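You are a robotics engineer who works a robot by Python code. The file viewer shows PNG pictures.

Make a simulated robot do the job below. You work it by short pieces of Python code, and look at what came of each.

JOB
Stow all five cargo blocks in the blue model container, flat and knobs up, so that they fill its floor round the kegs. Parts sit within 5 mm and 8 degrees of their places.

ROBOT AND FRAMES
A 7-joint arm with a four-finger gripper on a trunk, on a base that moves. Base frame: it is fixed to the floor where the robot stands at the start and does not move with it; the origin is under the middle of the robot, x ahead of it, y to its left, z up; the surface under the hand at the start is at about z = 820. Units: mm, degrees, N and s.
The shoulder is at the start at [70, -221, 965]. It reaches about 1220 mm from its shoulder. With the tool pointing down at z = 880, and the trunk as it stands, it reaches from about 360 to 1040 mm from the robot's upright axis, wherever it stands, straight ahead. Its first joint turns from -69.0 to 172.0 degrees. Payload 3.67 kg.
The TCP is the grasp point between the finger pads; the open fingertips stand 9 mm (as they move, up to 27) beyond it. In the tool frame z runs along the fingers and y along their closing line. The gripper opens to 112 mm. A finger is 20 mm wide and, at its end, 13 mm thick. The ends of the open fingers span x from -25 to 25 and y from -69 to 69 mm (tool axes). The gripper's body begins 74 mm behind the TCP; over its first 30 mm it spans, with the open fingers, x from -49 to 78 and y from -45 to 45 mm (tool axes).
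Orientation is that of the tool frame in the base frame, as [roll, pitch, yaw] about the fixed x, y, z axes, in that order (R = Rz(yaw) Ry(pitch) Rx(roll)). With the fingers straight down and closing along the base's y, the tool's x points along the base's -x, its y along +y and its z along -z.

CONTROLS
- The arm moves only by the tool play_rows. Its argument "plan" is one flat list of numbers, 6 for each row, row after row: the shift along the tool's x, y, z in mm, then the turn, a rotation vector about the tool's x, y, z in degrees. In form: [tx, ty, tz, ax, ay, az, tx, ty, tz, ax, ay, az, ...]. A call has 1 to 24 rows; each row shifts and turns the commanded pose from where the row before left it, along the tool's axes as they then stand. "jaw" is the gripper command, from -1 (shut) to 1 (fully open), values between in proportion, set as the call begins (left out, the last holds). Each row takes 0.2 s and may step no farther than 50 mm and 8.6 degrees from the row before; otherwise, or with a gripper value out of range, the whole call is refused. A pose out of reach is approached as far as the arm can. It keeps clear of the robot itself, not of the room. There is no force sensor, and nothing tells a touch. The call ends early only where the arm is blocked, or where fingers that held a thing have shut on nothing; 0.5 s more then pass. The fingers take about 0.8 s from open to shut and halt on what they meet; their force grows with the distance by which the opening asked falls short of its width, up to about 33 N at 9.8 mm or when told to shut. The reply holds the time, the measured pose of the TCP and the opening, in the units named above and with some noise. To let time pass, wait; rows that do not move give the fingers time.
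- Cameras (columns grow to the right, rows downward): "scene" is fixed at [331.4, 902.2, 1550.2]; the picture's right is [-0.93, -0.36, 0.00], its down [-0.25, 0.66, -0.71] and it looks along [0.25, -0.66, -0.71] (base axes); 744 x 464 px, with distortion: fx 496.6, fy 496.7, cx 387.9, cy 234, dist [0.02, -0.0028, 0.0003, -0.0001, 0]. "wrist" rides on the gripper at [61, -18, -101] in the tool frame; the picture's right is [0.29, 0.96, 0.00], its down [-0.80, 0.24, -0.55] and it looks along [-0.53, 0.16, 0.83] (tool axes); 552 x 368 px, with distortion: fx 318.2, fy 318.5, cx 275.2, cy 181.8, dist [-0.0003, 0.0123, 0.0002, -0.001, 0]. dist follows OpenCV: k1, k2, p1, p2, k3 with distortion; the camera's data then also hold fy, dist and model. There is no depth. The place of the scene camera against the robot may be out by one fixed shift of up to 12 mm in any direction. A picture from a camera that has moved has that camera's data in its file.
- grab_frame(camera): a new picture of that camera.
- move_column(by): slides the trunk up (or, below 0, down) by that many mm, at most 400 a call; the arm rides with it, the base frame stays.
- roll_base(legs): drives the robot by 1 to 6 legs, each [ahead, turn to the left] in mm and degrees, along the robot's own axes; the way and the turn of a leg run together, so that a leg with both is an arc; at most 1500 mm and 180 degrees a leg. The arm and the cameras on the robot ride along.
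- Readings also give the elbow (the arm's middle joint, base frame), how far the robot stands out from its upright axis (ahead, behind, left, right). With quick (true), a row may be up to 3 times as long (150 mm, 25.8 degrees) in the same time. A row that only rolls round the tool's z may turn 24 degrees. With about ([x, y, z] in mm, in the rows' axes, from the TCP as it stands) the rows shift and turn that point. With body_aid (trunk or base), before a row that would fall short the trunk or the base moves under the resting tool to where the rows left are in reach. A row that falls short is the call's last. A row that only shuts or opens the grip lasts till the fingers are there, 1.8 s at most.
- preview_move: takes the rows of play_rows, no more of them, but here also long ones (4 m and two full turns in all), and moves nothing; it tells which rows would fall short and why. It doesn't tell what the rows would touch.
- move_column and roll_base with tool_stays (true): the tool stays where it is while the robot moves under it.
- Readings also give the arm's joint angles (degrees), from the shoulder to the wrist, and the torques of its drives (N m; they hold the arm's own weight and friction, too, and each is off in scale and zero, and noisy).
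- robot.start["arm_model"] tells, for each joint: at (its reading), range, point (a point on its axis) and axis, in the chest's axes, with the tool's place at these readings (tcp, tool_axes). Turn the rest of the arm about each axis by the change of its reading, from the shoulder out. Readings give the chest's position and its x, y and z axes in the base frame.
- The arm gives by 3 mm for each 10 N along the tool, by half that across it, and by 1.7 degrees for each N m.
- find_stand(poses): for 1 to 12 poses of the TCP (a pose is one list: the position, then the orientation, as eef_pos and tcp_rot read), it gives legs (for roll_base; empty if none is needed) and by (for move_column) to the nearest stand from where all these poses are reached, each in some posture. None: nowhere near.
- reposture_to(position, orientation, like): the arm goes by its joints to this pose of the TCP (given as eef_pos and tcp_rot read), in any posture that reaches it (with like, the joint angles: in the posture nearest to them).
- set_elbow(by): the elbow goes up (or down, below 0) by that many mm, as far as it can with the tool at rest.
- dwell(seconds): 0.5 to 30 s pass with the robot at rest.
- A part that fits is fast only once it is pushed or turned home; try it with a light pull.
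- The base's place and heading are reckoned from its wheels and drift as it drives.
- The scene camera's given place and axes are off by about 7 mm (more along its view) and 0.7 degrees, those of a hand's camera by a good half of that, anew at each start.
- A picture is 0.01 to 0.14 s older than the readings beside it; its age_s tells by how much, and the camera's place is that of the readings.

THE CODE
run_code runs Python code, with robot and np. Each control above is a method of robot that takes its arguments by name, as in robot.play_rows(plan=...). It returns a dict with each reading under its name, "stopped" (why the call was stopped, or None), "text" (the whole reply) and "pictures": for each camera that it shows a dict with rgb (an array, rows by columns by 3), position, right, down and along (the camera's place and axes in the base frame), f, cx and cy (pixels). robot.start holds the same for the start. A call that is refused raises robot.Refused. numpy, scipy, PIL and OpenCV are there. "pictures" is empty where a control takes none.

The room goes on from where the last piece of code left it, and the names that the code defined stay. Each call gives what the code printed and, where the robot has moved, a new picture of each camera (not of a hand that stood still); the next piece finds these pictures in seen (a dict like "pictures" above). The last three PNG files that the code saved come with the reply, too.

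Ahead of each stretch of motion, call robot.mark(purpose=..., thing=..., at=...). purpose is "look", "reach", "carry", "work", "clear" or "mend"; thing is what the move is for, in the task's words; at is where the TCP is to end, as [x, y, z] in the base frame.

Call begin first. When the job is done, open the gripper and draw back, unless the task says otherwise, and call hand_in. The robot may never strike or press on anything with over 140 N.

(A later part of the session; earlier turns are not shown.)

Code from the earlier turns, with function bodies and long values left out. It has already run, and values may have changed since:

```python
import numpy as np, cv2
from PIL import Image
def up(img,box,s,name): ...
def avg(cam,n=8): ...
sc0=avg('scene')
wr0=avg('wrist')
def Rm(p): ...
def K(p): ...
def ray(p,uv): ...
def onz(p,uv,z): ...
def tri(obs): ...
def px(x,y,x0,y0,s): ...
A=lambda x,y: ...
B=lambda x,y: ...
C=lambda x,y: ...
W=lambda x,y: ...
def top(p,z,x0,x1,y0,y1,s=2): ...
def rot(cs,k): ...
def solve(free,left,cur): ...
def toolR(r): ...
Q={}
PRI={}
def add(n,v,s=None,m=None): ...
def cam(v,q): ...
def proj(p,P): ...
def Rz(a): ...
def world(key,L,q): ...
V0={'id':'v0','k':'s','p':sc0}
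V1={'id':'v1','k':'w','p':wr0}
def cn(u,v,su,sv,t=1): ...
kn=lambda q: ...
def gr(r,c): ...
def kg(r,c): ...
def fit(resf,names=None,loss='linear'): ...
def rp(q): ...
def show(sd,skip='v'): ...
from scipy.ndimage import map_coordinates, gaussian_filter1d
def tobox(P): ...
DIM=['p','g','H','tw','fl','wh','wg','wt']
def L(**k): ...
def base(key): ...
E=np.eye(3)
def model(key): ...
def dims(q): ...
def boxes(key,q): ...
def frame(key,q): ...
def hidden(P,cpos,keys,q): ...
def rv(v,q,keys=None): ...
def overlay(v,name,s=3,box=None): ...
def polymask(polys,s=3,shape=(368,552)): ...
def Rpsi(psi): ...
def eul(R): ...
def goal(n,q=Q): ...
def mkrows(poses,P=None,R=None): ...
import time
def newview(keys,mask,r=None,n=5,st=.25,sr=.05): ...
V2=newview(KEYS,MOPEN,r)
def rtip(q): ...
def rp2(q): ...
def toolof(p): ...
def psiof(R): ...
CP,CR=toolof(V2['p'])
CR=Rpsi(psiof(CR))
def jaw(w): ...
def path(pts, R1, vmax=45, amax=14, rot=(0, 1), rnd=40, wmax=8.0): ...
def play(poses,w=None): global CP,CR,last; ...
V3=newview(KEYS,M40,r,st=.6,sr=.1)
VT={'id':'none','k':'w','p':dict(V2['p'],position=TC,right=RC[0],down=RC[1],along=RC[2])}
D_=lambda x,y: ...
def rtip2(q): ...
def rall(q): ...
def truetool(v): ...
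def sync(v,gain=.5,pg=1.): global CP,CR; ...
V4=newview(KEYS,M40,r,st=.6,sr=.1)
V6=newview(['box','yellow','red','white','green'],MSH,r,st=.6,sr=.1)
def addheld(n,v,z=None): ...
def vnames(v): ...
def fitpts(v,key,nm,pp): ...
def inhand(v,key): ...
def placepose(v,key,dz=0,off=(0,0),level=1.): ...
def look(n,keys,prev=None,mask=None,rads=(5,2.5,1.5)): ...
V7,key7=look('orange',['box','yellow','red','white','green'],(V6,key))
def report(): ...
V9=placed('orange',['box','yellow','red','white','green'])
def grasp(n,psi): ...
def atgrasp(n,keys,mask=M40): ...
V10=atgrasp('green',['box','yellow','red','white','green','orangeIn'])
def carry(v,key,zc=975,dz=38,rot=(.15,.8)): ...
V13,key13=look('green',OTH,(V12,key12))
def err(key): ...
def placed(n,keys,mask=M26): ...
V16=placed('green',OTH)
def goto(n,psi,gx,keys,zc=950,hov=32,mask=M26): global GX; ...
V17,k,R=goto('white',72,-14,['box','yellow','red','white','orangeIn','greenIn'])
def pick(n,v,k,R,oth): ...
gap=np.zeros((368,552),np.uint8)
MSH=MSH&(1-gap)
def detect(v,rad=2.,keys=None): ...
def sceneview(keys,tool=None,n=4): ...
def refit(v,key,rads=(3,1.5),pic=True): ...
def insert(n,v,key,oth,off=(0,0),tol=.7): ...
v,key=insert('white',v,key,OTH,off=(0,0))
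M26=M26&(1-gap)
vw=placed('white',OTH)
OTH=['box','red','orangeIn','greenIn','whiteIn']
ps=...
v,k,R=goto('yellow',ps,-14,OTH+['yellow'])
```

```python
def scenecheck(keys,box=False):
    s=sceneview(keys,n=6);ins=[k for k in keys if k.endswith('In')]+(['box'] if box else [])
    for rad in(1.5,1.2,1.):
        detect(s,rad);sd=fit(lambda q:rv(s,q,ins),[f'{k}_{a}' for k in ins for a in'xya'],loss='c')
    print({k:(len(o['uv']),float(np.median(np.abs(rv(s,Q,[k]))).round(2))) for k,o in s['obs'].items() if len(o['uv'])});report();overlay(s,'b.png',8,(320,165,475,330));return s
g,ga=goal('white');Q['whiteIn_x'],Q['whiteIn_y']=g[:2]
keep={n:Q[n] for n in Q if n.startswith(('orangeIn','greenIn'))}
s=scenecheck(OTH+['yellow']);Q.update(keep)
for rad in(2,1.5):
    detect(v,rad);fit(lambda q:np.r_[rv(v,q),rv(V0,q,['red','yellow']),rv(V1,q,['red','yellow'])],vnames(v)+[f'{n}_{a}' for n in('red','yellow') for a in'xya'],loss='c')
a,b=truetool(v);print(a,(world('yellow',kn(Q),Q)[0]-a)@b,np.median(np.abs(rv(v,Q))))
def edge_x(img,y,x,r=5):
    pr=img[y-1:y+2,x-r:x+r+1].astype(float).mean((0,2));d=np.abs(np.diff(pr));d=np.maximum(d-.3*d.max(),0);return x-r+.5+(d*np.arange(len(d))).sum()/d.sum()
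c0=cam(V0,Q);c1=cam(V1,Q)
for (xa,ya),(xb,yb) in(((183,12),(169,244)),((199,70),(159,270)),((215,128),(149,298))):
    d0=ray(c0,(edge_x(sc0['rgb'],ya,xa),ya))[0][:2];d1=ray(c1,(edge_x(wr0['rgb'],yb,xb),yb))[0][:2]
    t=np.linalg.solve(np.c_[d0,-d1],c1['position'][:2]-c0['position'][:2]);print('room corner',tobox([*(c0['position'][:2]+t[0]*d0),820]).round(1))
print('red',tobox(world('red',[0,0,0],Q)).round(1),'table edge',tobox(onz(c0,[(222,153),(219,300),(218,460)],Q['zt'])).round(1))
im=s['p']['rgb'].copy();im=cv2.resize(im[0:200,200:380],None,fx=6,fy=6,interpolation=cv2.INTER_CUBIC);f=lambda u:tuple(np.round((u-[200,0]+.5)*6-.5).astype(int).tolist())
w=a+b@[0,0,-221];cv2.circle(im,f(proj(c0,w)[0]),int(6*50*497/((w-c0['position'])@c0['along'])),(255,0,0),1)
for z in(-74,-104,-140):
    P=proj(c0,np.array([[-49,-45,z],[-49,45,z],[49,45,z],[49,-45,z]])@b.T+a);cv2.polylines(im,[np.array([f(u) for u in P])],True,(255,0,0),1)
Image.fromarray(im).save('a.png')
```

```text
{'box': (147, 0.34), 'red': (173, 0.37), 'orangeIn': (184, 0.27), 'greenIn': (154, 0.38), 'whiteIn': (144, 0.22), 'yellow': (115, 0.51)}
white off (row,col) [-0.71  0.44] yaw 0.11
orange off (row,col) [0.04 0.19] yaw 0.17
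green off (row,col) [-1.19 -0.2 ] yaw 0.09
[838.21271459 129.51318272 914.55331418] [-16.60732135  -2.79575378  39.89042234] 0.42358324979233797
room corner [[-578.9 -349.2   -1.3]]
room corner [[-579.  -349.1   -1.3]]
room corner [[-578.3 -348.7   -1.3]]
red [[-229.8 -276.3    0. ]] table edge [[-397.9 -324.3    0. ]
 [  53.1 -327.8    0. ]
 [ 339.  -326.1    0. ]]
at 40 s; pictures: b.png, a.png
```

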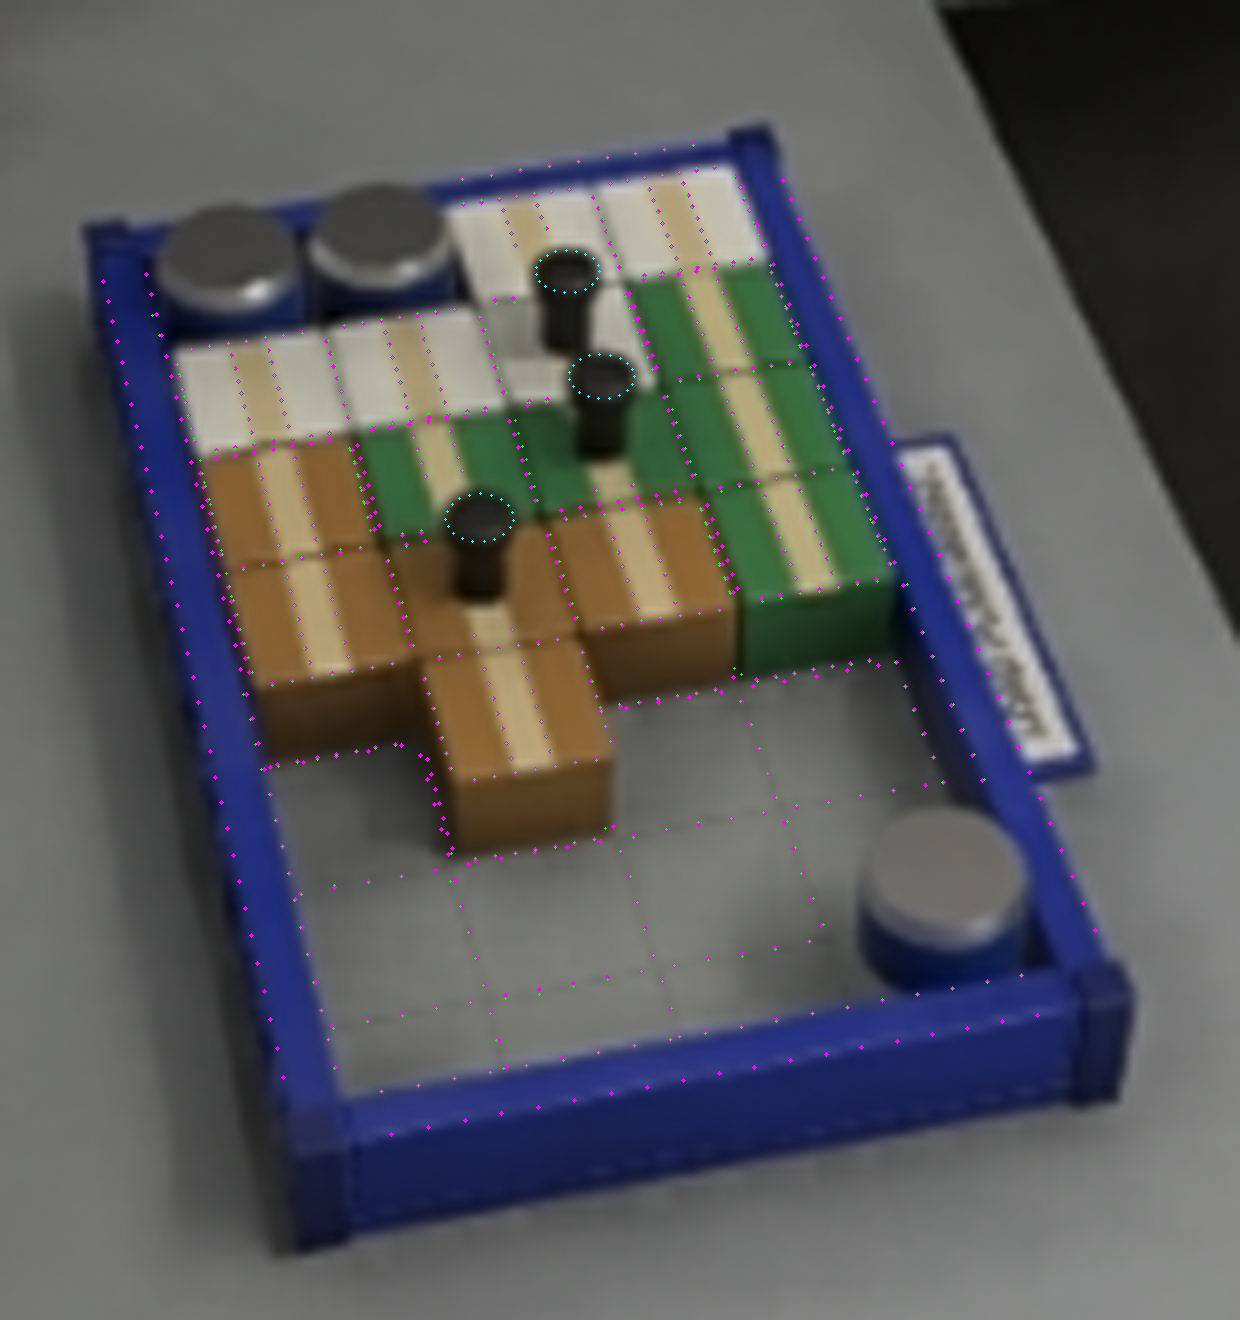

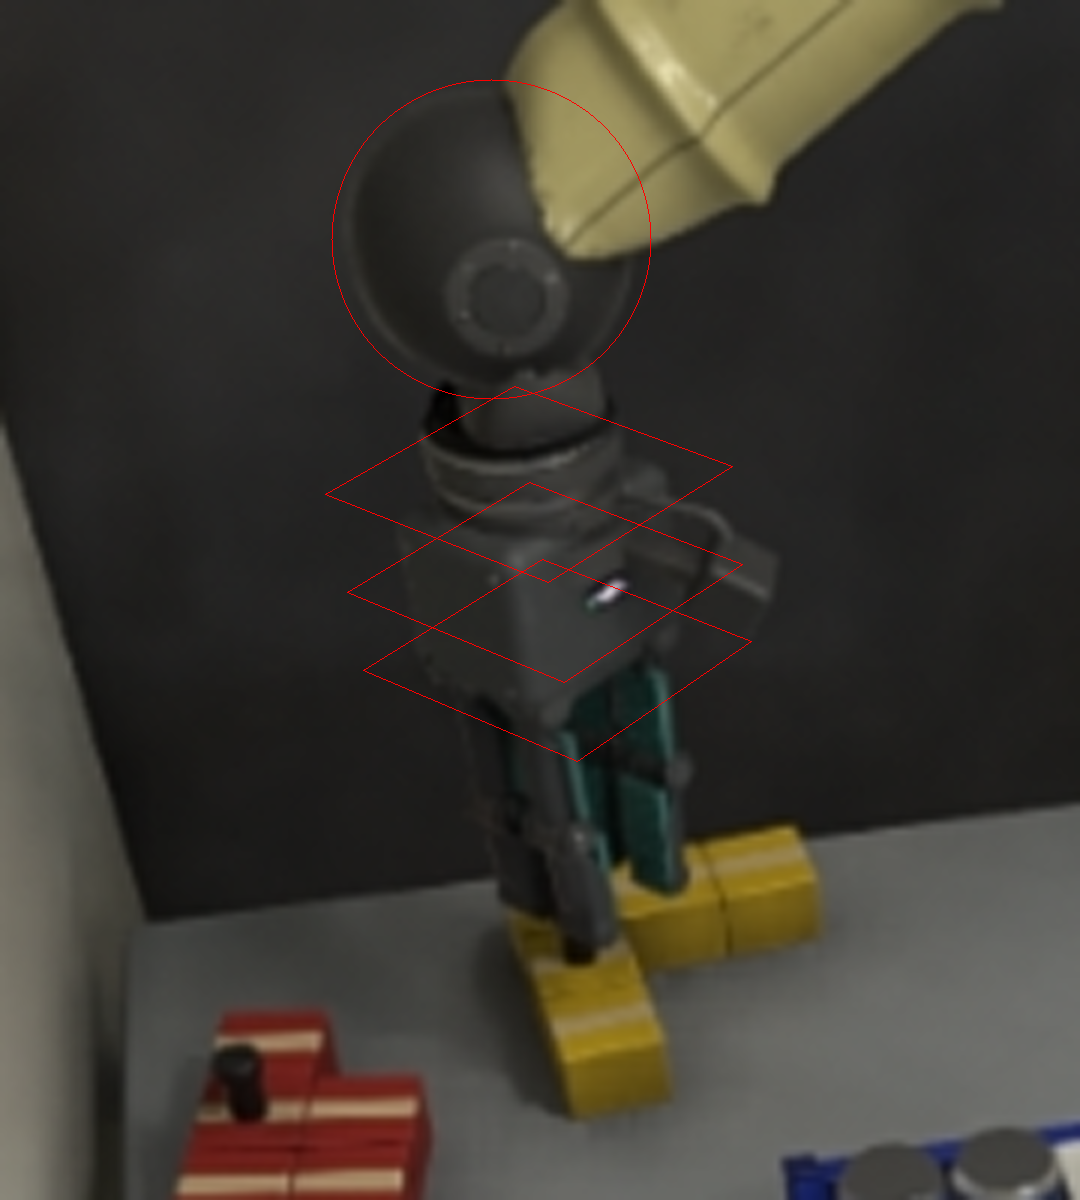

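```python
g,ga=goal('white');Q['whiteIn_x'],Q['whiteIn_y']=(g+Rz(Q['box_a'])@[.15,.1,0])[:2];Q['whiteIn_a']=ga
k,R=grasp('yellow',-14)
v,key,ok=pick('yellow',v,k,R,OTH);print(ok)
if ok:
    sync(v,.3,.4);carry(v,key,dz=48);v,key=look('yellow',OTH,(v,key));s=refit(v,key)
```

```text
4 rows; cmd [839.8 126.2 881. ] -14.0 read [840.1, 127.1, 879.4] [-179.7, 0.4, 166.3] w 26.2 j [146.7, 15.2, 2.1, 94.9, -18.1, -52.6, 50.3] tq [42.31, -10.09, 6.56, -15.06, -0.17, -0.04, -0.03]
tool [839.6 126.6 880.6] [-179.68    0.41  166.17] knob top in tool [-14.3  -0.3   6.1] 0.3965069474796915
1 rows; cmd [839.6 126.6 880.6] -13.83 read [840.5, 126.9, 879.8] [-179.7, 0.3, 165.8] w 17.0 j [146.8, 15.1, 2.0, 94.8, -17.9, -52.7, 50.7] tq [42.43, -10.88, 6.03, -15.96, -0.12, -0.13, -0.04]
6 rows; cmd [839.6 126.6 908.6] -13.83 read [841.8, 124.4, 908.3] [-179.9, 0.3, 165.9] w 17.0 j [148.4, 15.0, 2.0, 93.8, -17.3, -55.2, 50.1] tq [41.94, -11.47, 7.42, -15.85, -0.21, -0.14, -0.12]
{'red': (97, np.float64(0.27)), 'yellow@v26': (94, np.float64(0.34))}
tool [841.1 126.  908.2] [-179.91    0.3   165.89] knob top in tool [-13.8  -1.1   5.4] up in tool [-0.014 -0.026 -1.   ] tilt 1.5 rel yaw 0.74
 bottom centre - goal (box axes) [-415.62 -131.78   20.76] yaw err -83.2
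True
19 rows; cmd [507.6 382.9 935.3] 69.1 read [508.5, 382.6, 937.0] [-178.8, 0.9, -111.0] w 17.0 j [151.1, 5.3, 38.5, 107.4, -28.1, -54.4, 13.2] tq [36.7, 7.42, 8.68, -14.98, -0.19, 0.02, -0.01]
{'box': (36, np.float64(0.17)), 'orangeIn': (38, np.float64(0.5)), 'yellow@v27': (92, np.float64(0.25))}
tool [509.2 381.7 936.7] [-178.61    0.97 -111.01] knob top in tool [-13.8  -1.    5.4] up in tool [-0.022 -0.018 -1.   ] tilt 0.5 rel yaw 0.24
 bottom centre - goal (box axes) [-2.22 -0.69 49.51] yaw err -0.6
wrist only [-2.31 -1.19 48.62] -0.97 [0.16, 0.3, 0.32, 0.16, 0.25, 0.18]
{'box': (36, 0.17), 'orangeIn': (38, 0.49), 'yellow@v27': (87, 0.47)} {'box': (63, 0.52), 'red': (172, 0.4), 'orangeIn': (30, 0.38), 'whiteIn': (32, 0.46), 'yellow@v27': (142, 0.28)}
tool [509.2 381.7 936.6] [-178.6     0.98 -111.01] knob top in tool [-13.9  -0.4   6.3] up in tool [-0.011 -0.006 -1.   ] tilt 1.1 rel yaw 0.16
 bottom centre - goal (box axes) [-1.86 -1.29 48.52] yaw err -0.68
at 48 s; pictures: scene, wrist, a.png, b.png
```

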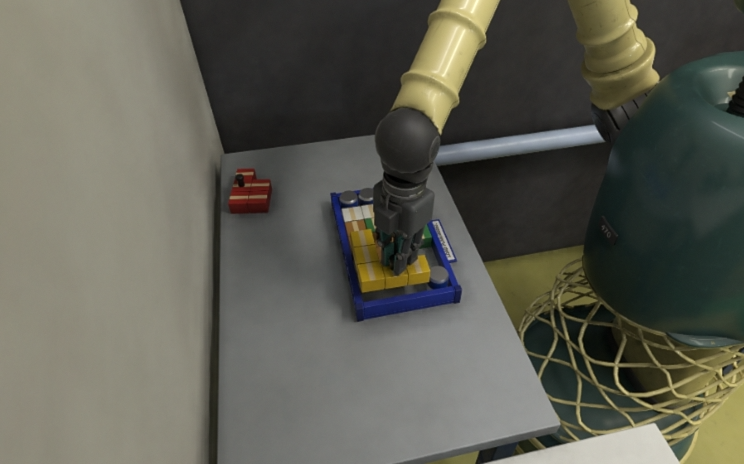

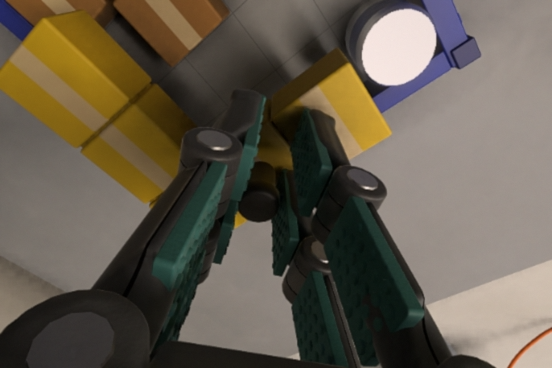

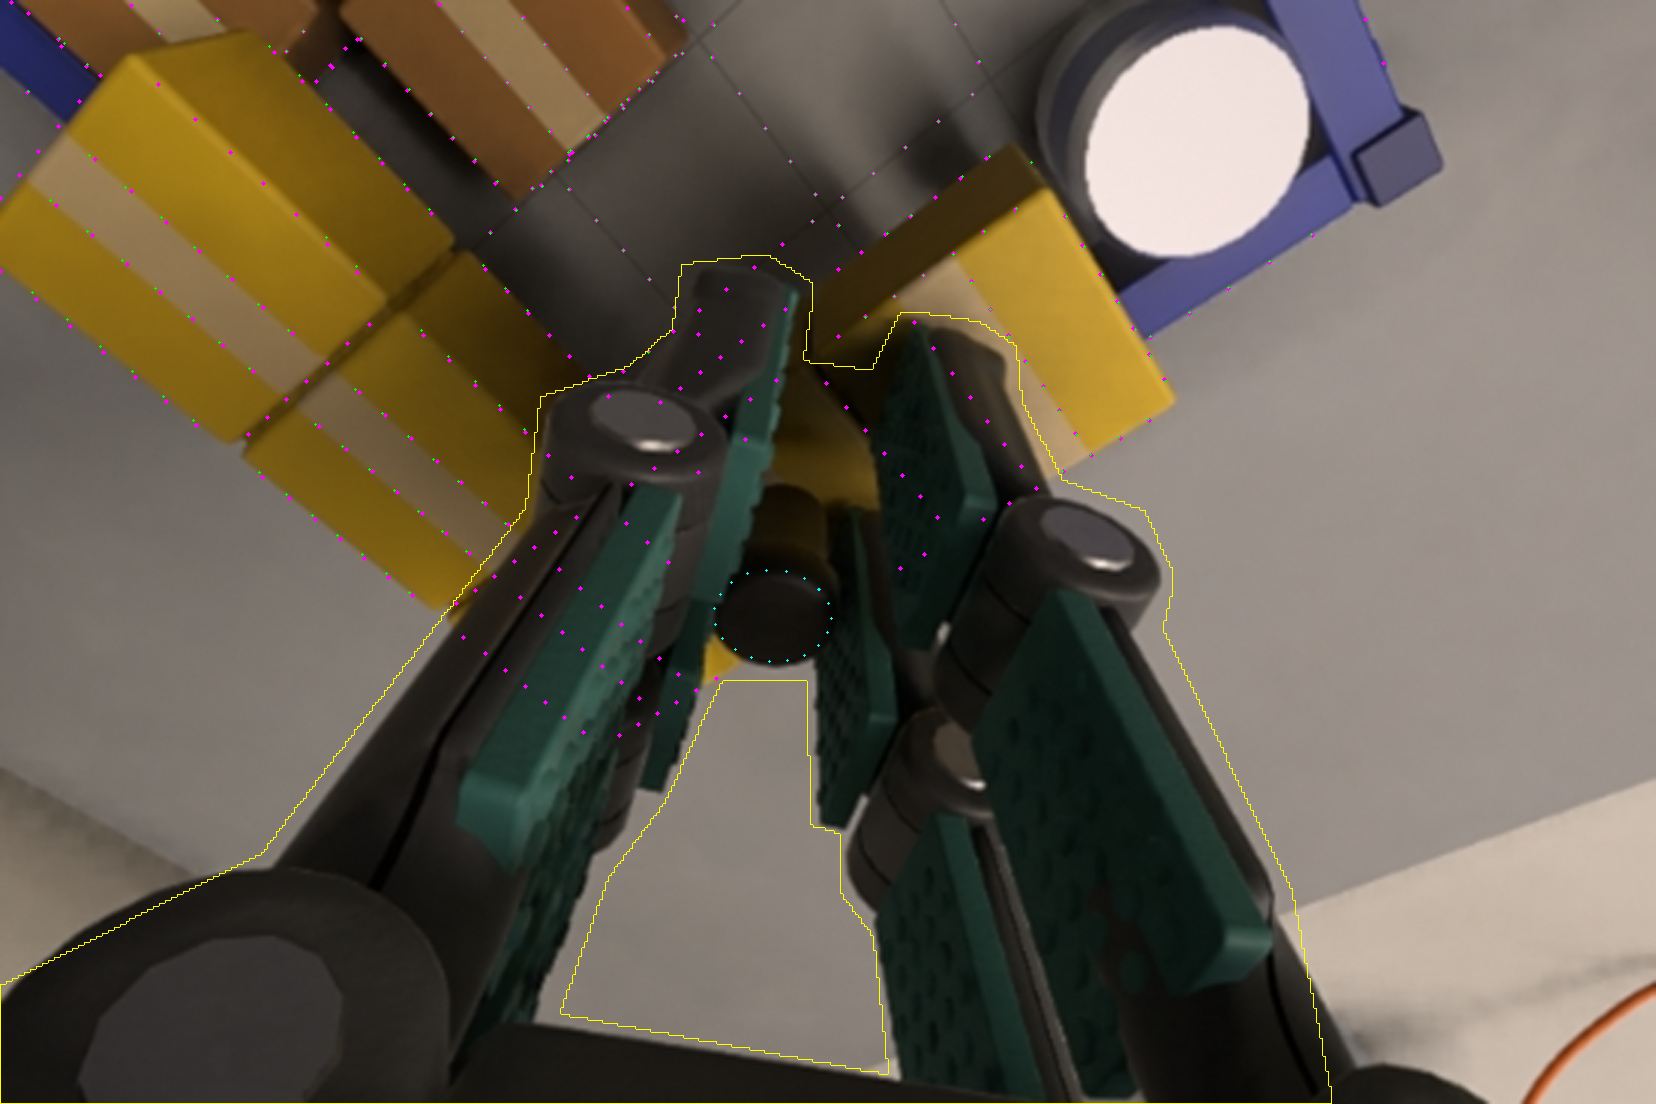

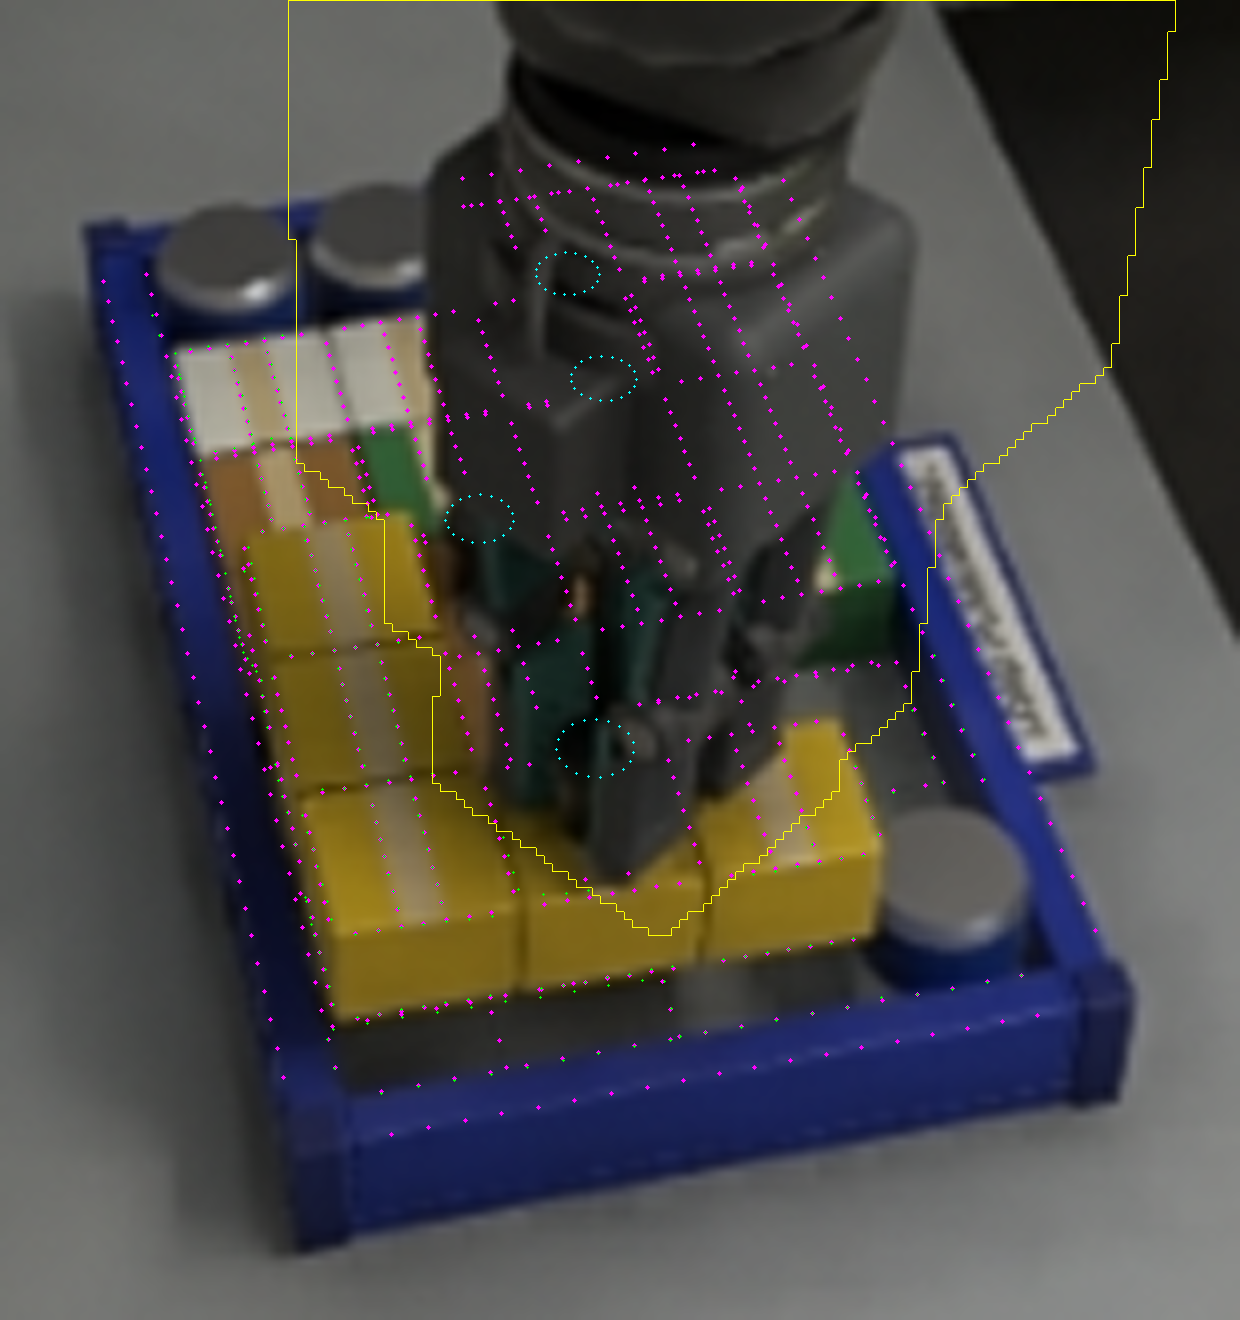

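```python
_detect2=detect
def detect(v,rad=2.,keys=None):
    _detect2(v,rad,keys);c=cam(v,Q)
    for k,o in v['obs'].items():
        if k=='box' or v['k']!='w':continue
        O,R=frame(k,Q);Lc=o['M']@dims(Q);d=(c['position']-O)@R-Lc;nrm=-o['M'][:,:,DIM.index('g')];f=(d*nrm).sum(1)/np.linalg.norm(d,axis=1)
        o['sg']=o['sg']*np.where((o['kd']=='top')&(f>0),3.5,1)*np.where((o['kd']=='bot')&(f<.1),5,1)
def refit(v,key,rads=(3,1.5),pic=True,st=.006):
    nm=[f'{key}_{s}' for s in('x','y','z','a','rx','ry')]
    for i in range(3):PRI[f"{v['id']}_t{i}"]=(0,1.2);PRI[f"{v['id']}_r{i}"]=(0,.15)
    t=cam(VT,Q)
    def hand(q):
        c=cam(v,q);R=Rm(c).T@Rm(t);a=c['position']-R@t['position']
        return np.r_[(frame(key,q)[1][:,2]@R)[:2]/st,(((world(key,kn(q),q)[0]-a)@R)[1]+.15)/.2]
    for rad in rads:
        detect(v,rad);sd=fit(lambda q:np.r_[rv(v,q),hand(q)],nm+vnames(v),loss='c')
    print('wrist only',*[np.round(x,2) for x in err(key)],np.round([Q[nm[4]],Q[nm[5]]],2),[round(float(sd[n]),2) for n in nm])
    s=sceneview(v['keys'],truetool(v))
    for rad in(1.5,1.2):
        detect(s,rad);sd=fit(lambda q:np.r_[rv(v,q),rv(s,q,[key]),hand(q)],nm+vnames(v),loss='c')
    print({k:(len(o['uv']),float(np.median(np.abs(rv(v,Q,[k]))).round(2))) for k,o in v['obs'].items() if len(o['uv'])},{k:(len(o['uv']),float(np.median(np.abs(rv(s,Q,[k]))).round(2))) for k,o in s['obs'].items() if len(o['uv'])})
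    inhand(v,key)
    if pic: overlay(v,'a.png');overlay(s,'b.png',8,(320,165,475,330))
    return s
s=refit(v,key,pic=False,st=.05);s=refit(v,key,pic=False)
```

```text
wrist only [-1.57 -0.95 49.15] -0.11 [ 0.35 -0.23] [0.16, 0.19, 0.37, 0.14, 0.21, 0.26]
{'box': (36, 0.16), 'orangeIn': (38, 0.28), 'yellow@v27': (98, 0.48)} {'box': (61, 0.49), 'red': (172, 0.39), 'orangeIn': (32, 0.42), 'whiteIn': (32, 0.47), 'yellow@v27': (141, 0.28)}
tool [509.1 381.6 937. ] [-178.59    1.04 -111.08] knob top in tool [-14.   -0.3   6.4] up in tool [-0.008 -0.009 -1.   ] tilt 1.1 rel yaw 0.38
 bottom centre - goal (box axes) [-1.55 -1.27 48.78] yaw err -0.53
wrist only [-1.54 -1.06 48.99] -0.17 [ 0.38 -0.41] [0.16, 0.18, 0.37, 0.14, 0.21, 0.26]
{'box': (36, 0.16), 'orangeIn': (38, 0.29), 'yellow@v27': (92, 0.5)} {'box': (61, 0.51), 'red': (172, 0.4), 'orangeIn': (32, 0.44), 'whiteIn': (32, 0.46), 'yellow@v27': (141, 0.27)}
tool [509.1 381.5 937. ] [-178.6     1.04 -111.07] knob top in tool [-14.   -0.3   6.5] up in tool [-0.007 -0.008 -1.   ] tilt 1.1 rel yaw 0.37
 bottom centre - goal (box axes) [-1.54 -1.31 48.75] yaw err -0.54
at 48 s; pictures: none, as the robot has not moved
```

```python
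def chan_offsets(vv,key,kinds=('top',)):
    o=vv['obs'][key];im=(vv['p']['rgb']/255.)**1.6*255;s=np.arange(-5,5.01,.25);out=[]
    for uv,n,kd in zip(o['uv'],o['n'],o['kd']):
        if kd not in kinds:continue
        t=np.array([n[1],-n[0]]);g=uv+s[:,None,None]*n+np.arange(-2,2.1,1)[None,:,None]*t;cs=[];am=[]
        for ch in range(3):
            pr=map_coordinates(im[...,ch],[g[...,1],g[...,0]],order=1).mean(1);d=gaussian_filter1d(pr,2,order=1)[8:-8];am.append(d.sum());d=d*d;cs.append((d*s[8:-8]).sum()/d.sum())
        if min(np.abs(am))>35: out.append([(uv-[275,182])@n,n[0],n[1],cs[0]-cs[1],cs[2]-cs[1]])
    return out
X=np.array(sum([chan_offsets(a,'white') for a in(V1,V2,V6,V7,V9,V13,V17)],[]));print(len(X))
for j in(3,4):
    co,res,_,_=np.linalg.lstsq(X[:,:3],X[:,j],rcond=None);print(co,np.sqrt(res/len(X)))
o=v['obs'][key];rr=rv(v,Q,[key])*o['sg'];Lc=o['M']@dims(Q)
from collections import defaultdict
G=defaultdict(list)
for r_,l,kd,M,n in zip(rr,Lc,o['kd'],o['M'],o['n']):
    nn=-M[:2,1]+M[:2,3];G[(str(kd),tuple(np.round(l[:2]/40).astype(int).tolist()),tuple(nn.astype(int).tolist()))].append(r_*n)
for k_,x in G.items():print(k_,len(x),np.mean(x,0).round(2))
up(v['p']['rgb'],(0,0,200,150),8,'a.png')
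```

```text
249
[-2.51676825e-05  3.72992581e-03 -3.93866538e-03] [0.01449323]
[ 1.68853501e-05 -5.92433354e-03  8.19585135e-03] [0.02041963]
('top', (-1, 1), (-1, 0)) 7 [-0.28  0.36]
('tape', (-1, 1), (-1, 0)) 7 [ 0.12 -0.14]
('tape', (-1, 1), (1, 0)) 7 [ 0.22 -0.24]
('top', (-1, 1), (1, 0)) 5 [-0.29  0.31]
('bot', (-1, 1), (1, 0)) 3 [-0.4  0.4]
('top', (-1, 2), (-1, 0)) 6 [-0.52  0.67]
('top', (-1, 2), (1, 0)) 1 [-0.86  0.9 ]
('bot', (-1, 2), (1, 0)) 7 [-0.54  0.53]
('tape', (-1, 2), (-1, 0)) 7 [ 0.02 -0.03]
('tape', (-1, 2), (1, 0)) 7 [ 0.09 -0.1 ]
('top', (-1, 2), (0, 1)) 5 [-0.25 -0.2 ]
('top', (1, 0), (1, 0)) 7 [-0.4   0.25]
('tape', (1, 0), (1, 0)) 7 [ 0.08 -0.06]
('top', (1, 0), (0, 1)) 6 [-0.05 -0.07]
('bot', (1, 0), (0, 1)) 5 [0.21 0.28]
('top', (1, 0), (0, -1)) 4 [0.18 0.29]
('bot', (1, 0), (1, 0)) 1 [-1.46  0.91]
at 48 s; pictures: a.png
```

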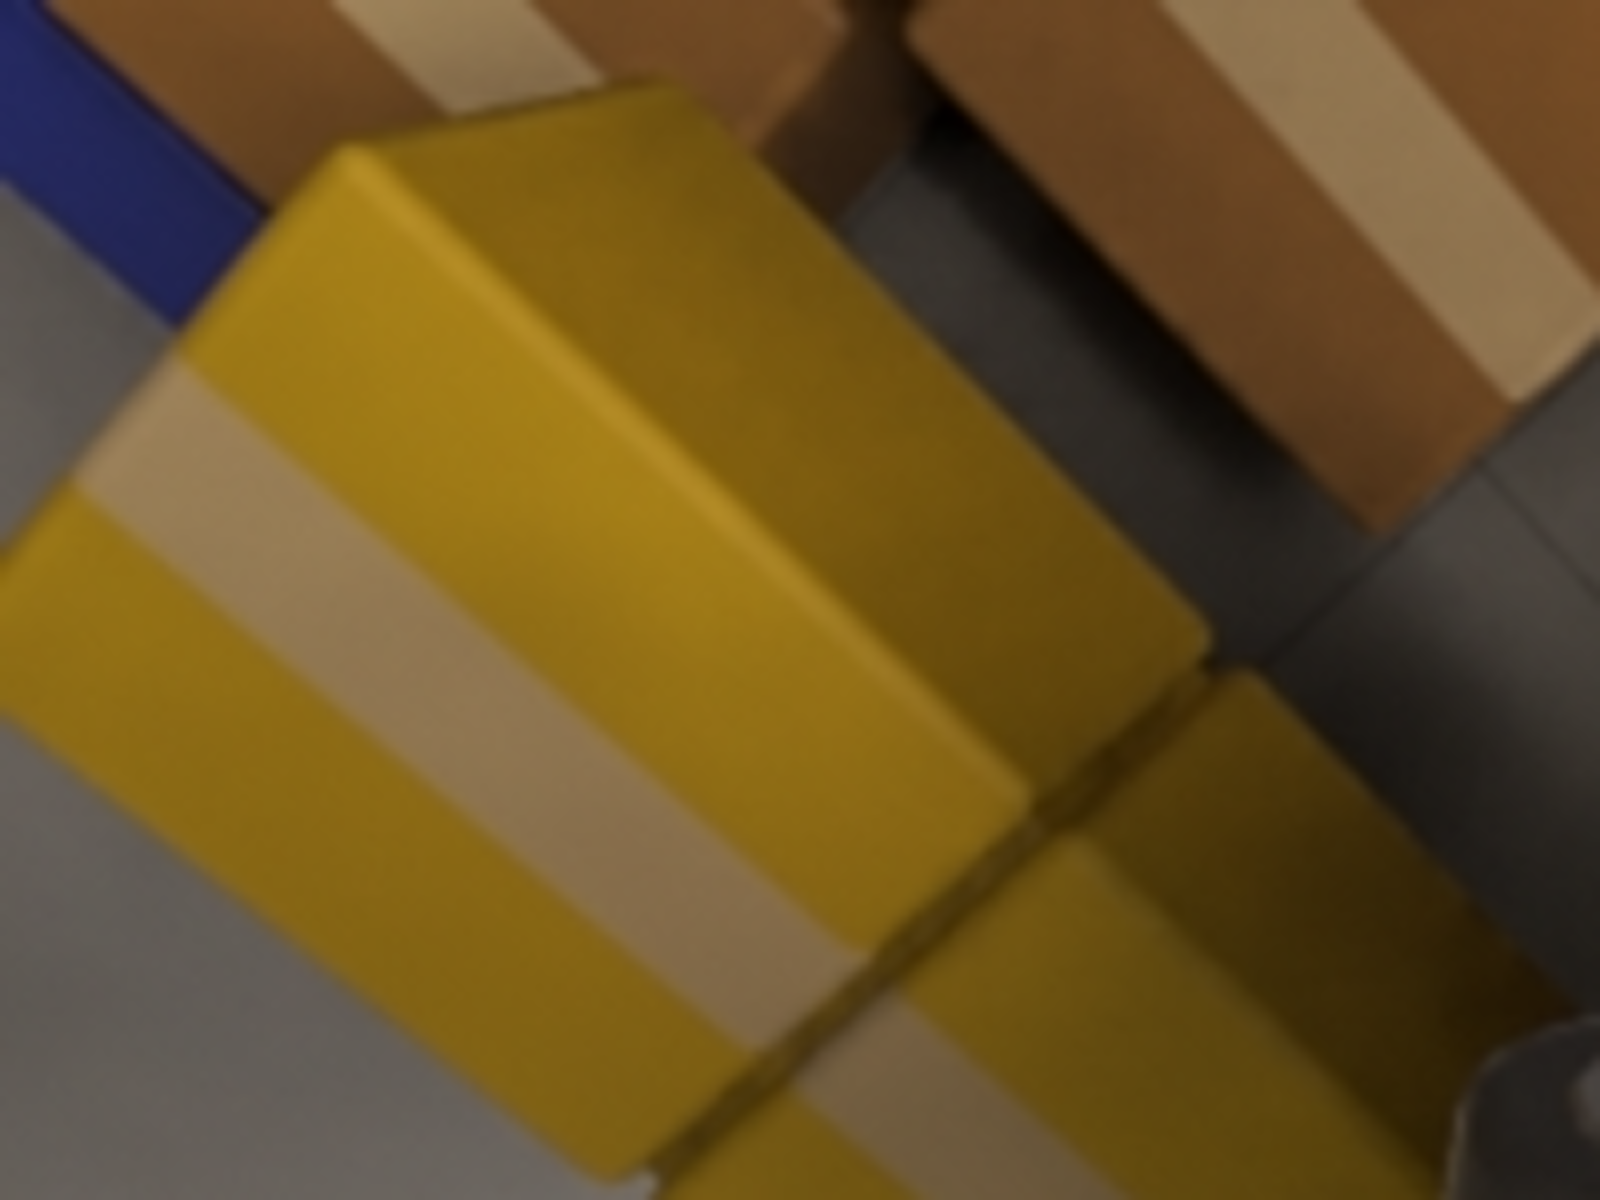

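```python
DIM+=['th','bv'];add('th',.3,.3);add('bv',.7,.3)
_detect3=detect
def detect(v,rad=2.,keys=None):
    _detect3(v,rad,keys);c=cam(v,Q)
    for k,o in v['obs'].items():
        if k=='box':continue
        O,R=frame(k,Q);d=(c['position']-O)@R-o['M']@dims(Q)
        for i,kd in enumerate(o['kd']):
            if kd=='tape':o['M'][i,2,-2]=1
            elif kd in('top','bot'):
                n=-o['M'][i,:,1];z=E[2]*(1 if kd=='top' else -1);dn,dz=d[i]@n,d[i]@z
                m=np.array([abs(dz),abs(dn)])/np.hypot(dn,dz) if dn*dz<0 else np.array([.707,.707])
                o['M'][i,:,-1]=n*(m[0]-1)+z*(m[1]-1)
VS=[V0,V1,V2,V3,V4,V6,V9,V10,V13,V16,V17,v]
for w_ in VS: w_['obs']={};detect(w_,1.5)
held=[k_ for w_ in VS for k_ in w_['keys'] if '@' in k_]
GN=[n for n in Q if '@' not in n and not n.startswith(('v','whiteIn'))]+sum([vnames(w_) for w_ in VS[1:]],[])+[f'{k_}_{a}' for k_ in held for a in('x','y','z','a','rx','ry')]
t=time.time();sd=fit(rall,GN,loss='c');show({a:b for a,b in sd.items() if '@' not in a});report();print(time.time()-t,[float(np.median(np.abs(rv(w_,Q))).round(2)) for w_ in VS])
inhand(v,key)
s=refit(v,key,pic=False)
```

```text
s_t0 -1.72±1.05; s_r0 -0.58±0.02; w_t0 3.11±0.19; w_r0 -0.21±0.06; s_t1 6.81±0.99; s_r1 0.11±0.07; w_t1 -5.57±0.48; w_r1 -0.10±0.07; s_t2 -4.87±1.61; s_r2 -0.05±0.06; w_t2 0.79±0.96; w_r2 -0.04±0.07; zt 820.99±1.10; fl 7.60±0.13; H 28.47±0.14; p 40.02±0.07; g 0.90±0.04; tw 4.69±0.01; kh 24.92±0.74; kr 8.00±3.00; ks 6.00±3.00; wh 35.15±0.17; wg 0.43±0.05; wt 11.38±0.07; kegh 49.44±1.04; kegr 17.00±3.00; yellow_x 853.98±0.73; yellow_y 122.18±0.73; yellow_a 129.72±0.12; red_x 922.02±0.76; red_y 246.39±0.68; red_a 113.72±0.14; white_x 683.23±0.39; white_y 442.49±0.46; white_a 115.88±0.10; orange_x 591.74±0.44; orange_y 619.57±0.63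; orange_a 143.73±0.10; green_x 438.93±0.42; green_y 512.43±0.58; green_a 119.70±0.10; box_x 563.82±0.37; box_y 284.08±0.45; box_a 123.71±0.08; tipz 8.21±0.83; tipx 24.86±0.18; tipg 5.07±0.14; tipy 56.11±0.33; tipz40 25.75±0.91; tipy40 20.38±0.21; orangeIn_x 580.10±0.36; orangeIn_y 295.49±0.45; orangeIn_a 213.81±0.09; greenIn_x 569.62±0.44; greenIn_y 239.60±0.53; greenIn_a 124.01±0.16; th 0.76±0.07; bv -0.08±0.15
white off (row,col) [ 0.7  -0.07] yaw 0.03
orange off (row,col) [0.45 0.13] yaw 0.1
green off (row,col) [-0.21 -0.15] yaw 0.3
5.4116127490997314 [0.3, 0.24, 0.24, 0.19, 0.13, 0.21, 0.19, 0.22, 0.22, 0.21, 0.13, 0.19]
tool [509.4 381.6 936.7] [-178.64    0.9  -111.  ] knob top in tool [-13.8  -0.3   6.5] up in tool [-0.006 -0.01  -1.   ] tilt 1.0 rel yaw 0.31
 bottom centre - goal (box axes) [-1.39 -1.4  48.42] yaw err -0.49
wrist only [-1.37 -1.44 48.37] -0.54 [ 0.26 -1.12] [0.14, 0.16, 0.31, 0.11, 0.19, 0.19]
{'box': (45, 0.22), 'orangeIn': (38, 0.2), 'yellow@v27': (97, 0.2)} {'box': (64, 0.6), 'red': (171, 0.31), 'orangeIn': (29, 0.47), 'whiteIn': (32, 0.72), 'yellow@v27': (142, 0.28)}
tool [509.4 381.2 937.2] [-178.72    1.01 -110.98] knob top in tool [-13.9  -0.1   6.6] up in tool [-0.004 -0.006 -1.   ] tilt 1.2 rel yaw 0.19
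 bottom centre - goal (box axes) [-1.53 -1.32 48.82] yaw err -0.59
at 48 s; pictures: none, as the robot has not moved
```

```python
g,ga=goal('white');Q['whiteIn_x'],Q['whiteIn_y']=(g+Rz(Q['box_a'])@[.15,.1,0])[:2]
v,key=insert('yellow',v,key,OTH,off=(.3,0))
```

```text
3 rows; cmd [508.6 382.3 920.6] 69.6 read [508.4, 382.2, 918.9] [-179.5, 0.2, -110.5] w 17.0 j [149.7, 5.1, 38.3, 107.5, -28.1, -53.6, 12.7] tq [36.65, 7.93, 10.14, -14.81, -0.31, 0.05, -0.04]
{'box': (38, np.float64(0.39)), 'orangeIn': (36, np.float64(0.25)), 'yellow@v28': (98, np.float64(0.2))}
tool [508.9 382.6 919.9] [-179.48    0.3  -110.47] knob top in tool [-13.8  -0.3   6.5] up in tool [-0.006 -0.009 -1.   ] tilt 0.0 rel yaw 0.26
 bottom centre - goal (box axes) [ 0.15 -0.42 31.47] yaw err -0.01
wrist only [ 0.19 -0.51 31.32] -0.08 [-0.06 -0.18] [0.13, 0.14, 0.3, 0.11, 0.2, 0.19]
{'box': (38, 0.37), 'orangeIn': (36, 0.25), 'yellow@v28': (98, 0.2)} {'box': (48, 0.59), 'red': (171, 0.32), 'orangeIn': (28, 0.52), 'whiteIn': (29, 0.46), 'yellow@v28': (130, 0.3)}
tool [508.9 382.3 920.3] [-179.52    0.39 -110.5 ] knob top in tool [-13.8  -0.2   6.5] up in tool [-0.005 -0.007 -1.   ] tilt 0.1 rel yaw 0.21
 bottom centre - goal (box axes) [ 1.000e-02 -3.800e-01  3.183e+01] yaw err -0.09
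7 rows; cmd [508.7 382.4 889. ] 69.59 read [508.0, 383.4, 888.4] [-179.5, 0.1, -110.5] w 17.0 j [147.6, 4.4, 37.8, 108.6, -30.0, -50.7, 14.2] tq [37.32, 8.5, 10.06, -14.76, -0.41, -0.25, -0.01]
{'box': (59, np.float64(0.29)), 'orangeIn': (32, np.float64(0.38)), 'yellow@v29': (83, np.float64(0.15))}
tool [508.6 383.  888.7] [-179.57    0.29 -110.51] knob top in tool [-13.9  -0.1   6.7] up in tool [-0.004 -0.005 -1.   ] tilt 0.2 rel yaw 0.14
 bottom centre - goal (box axes) [ 0.79 -0.5   0.08] yaw err -0.17
at 50 s; pictures: scene, wrist, b.png, a.png
```

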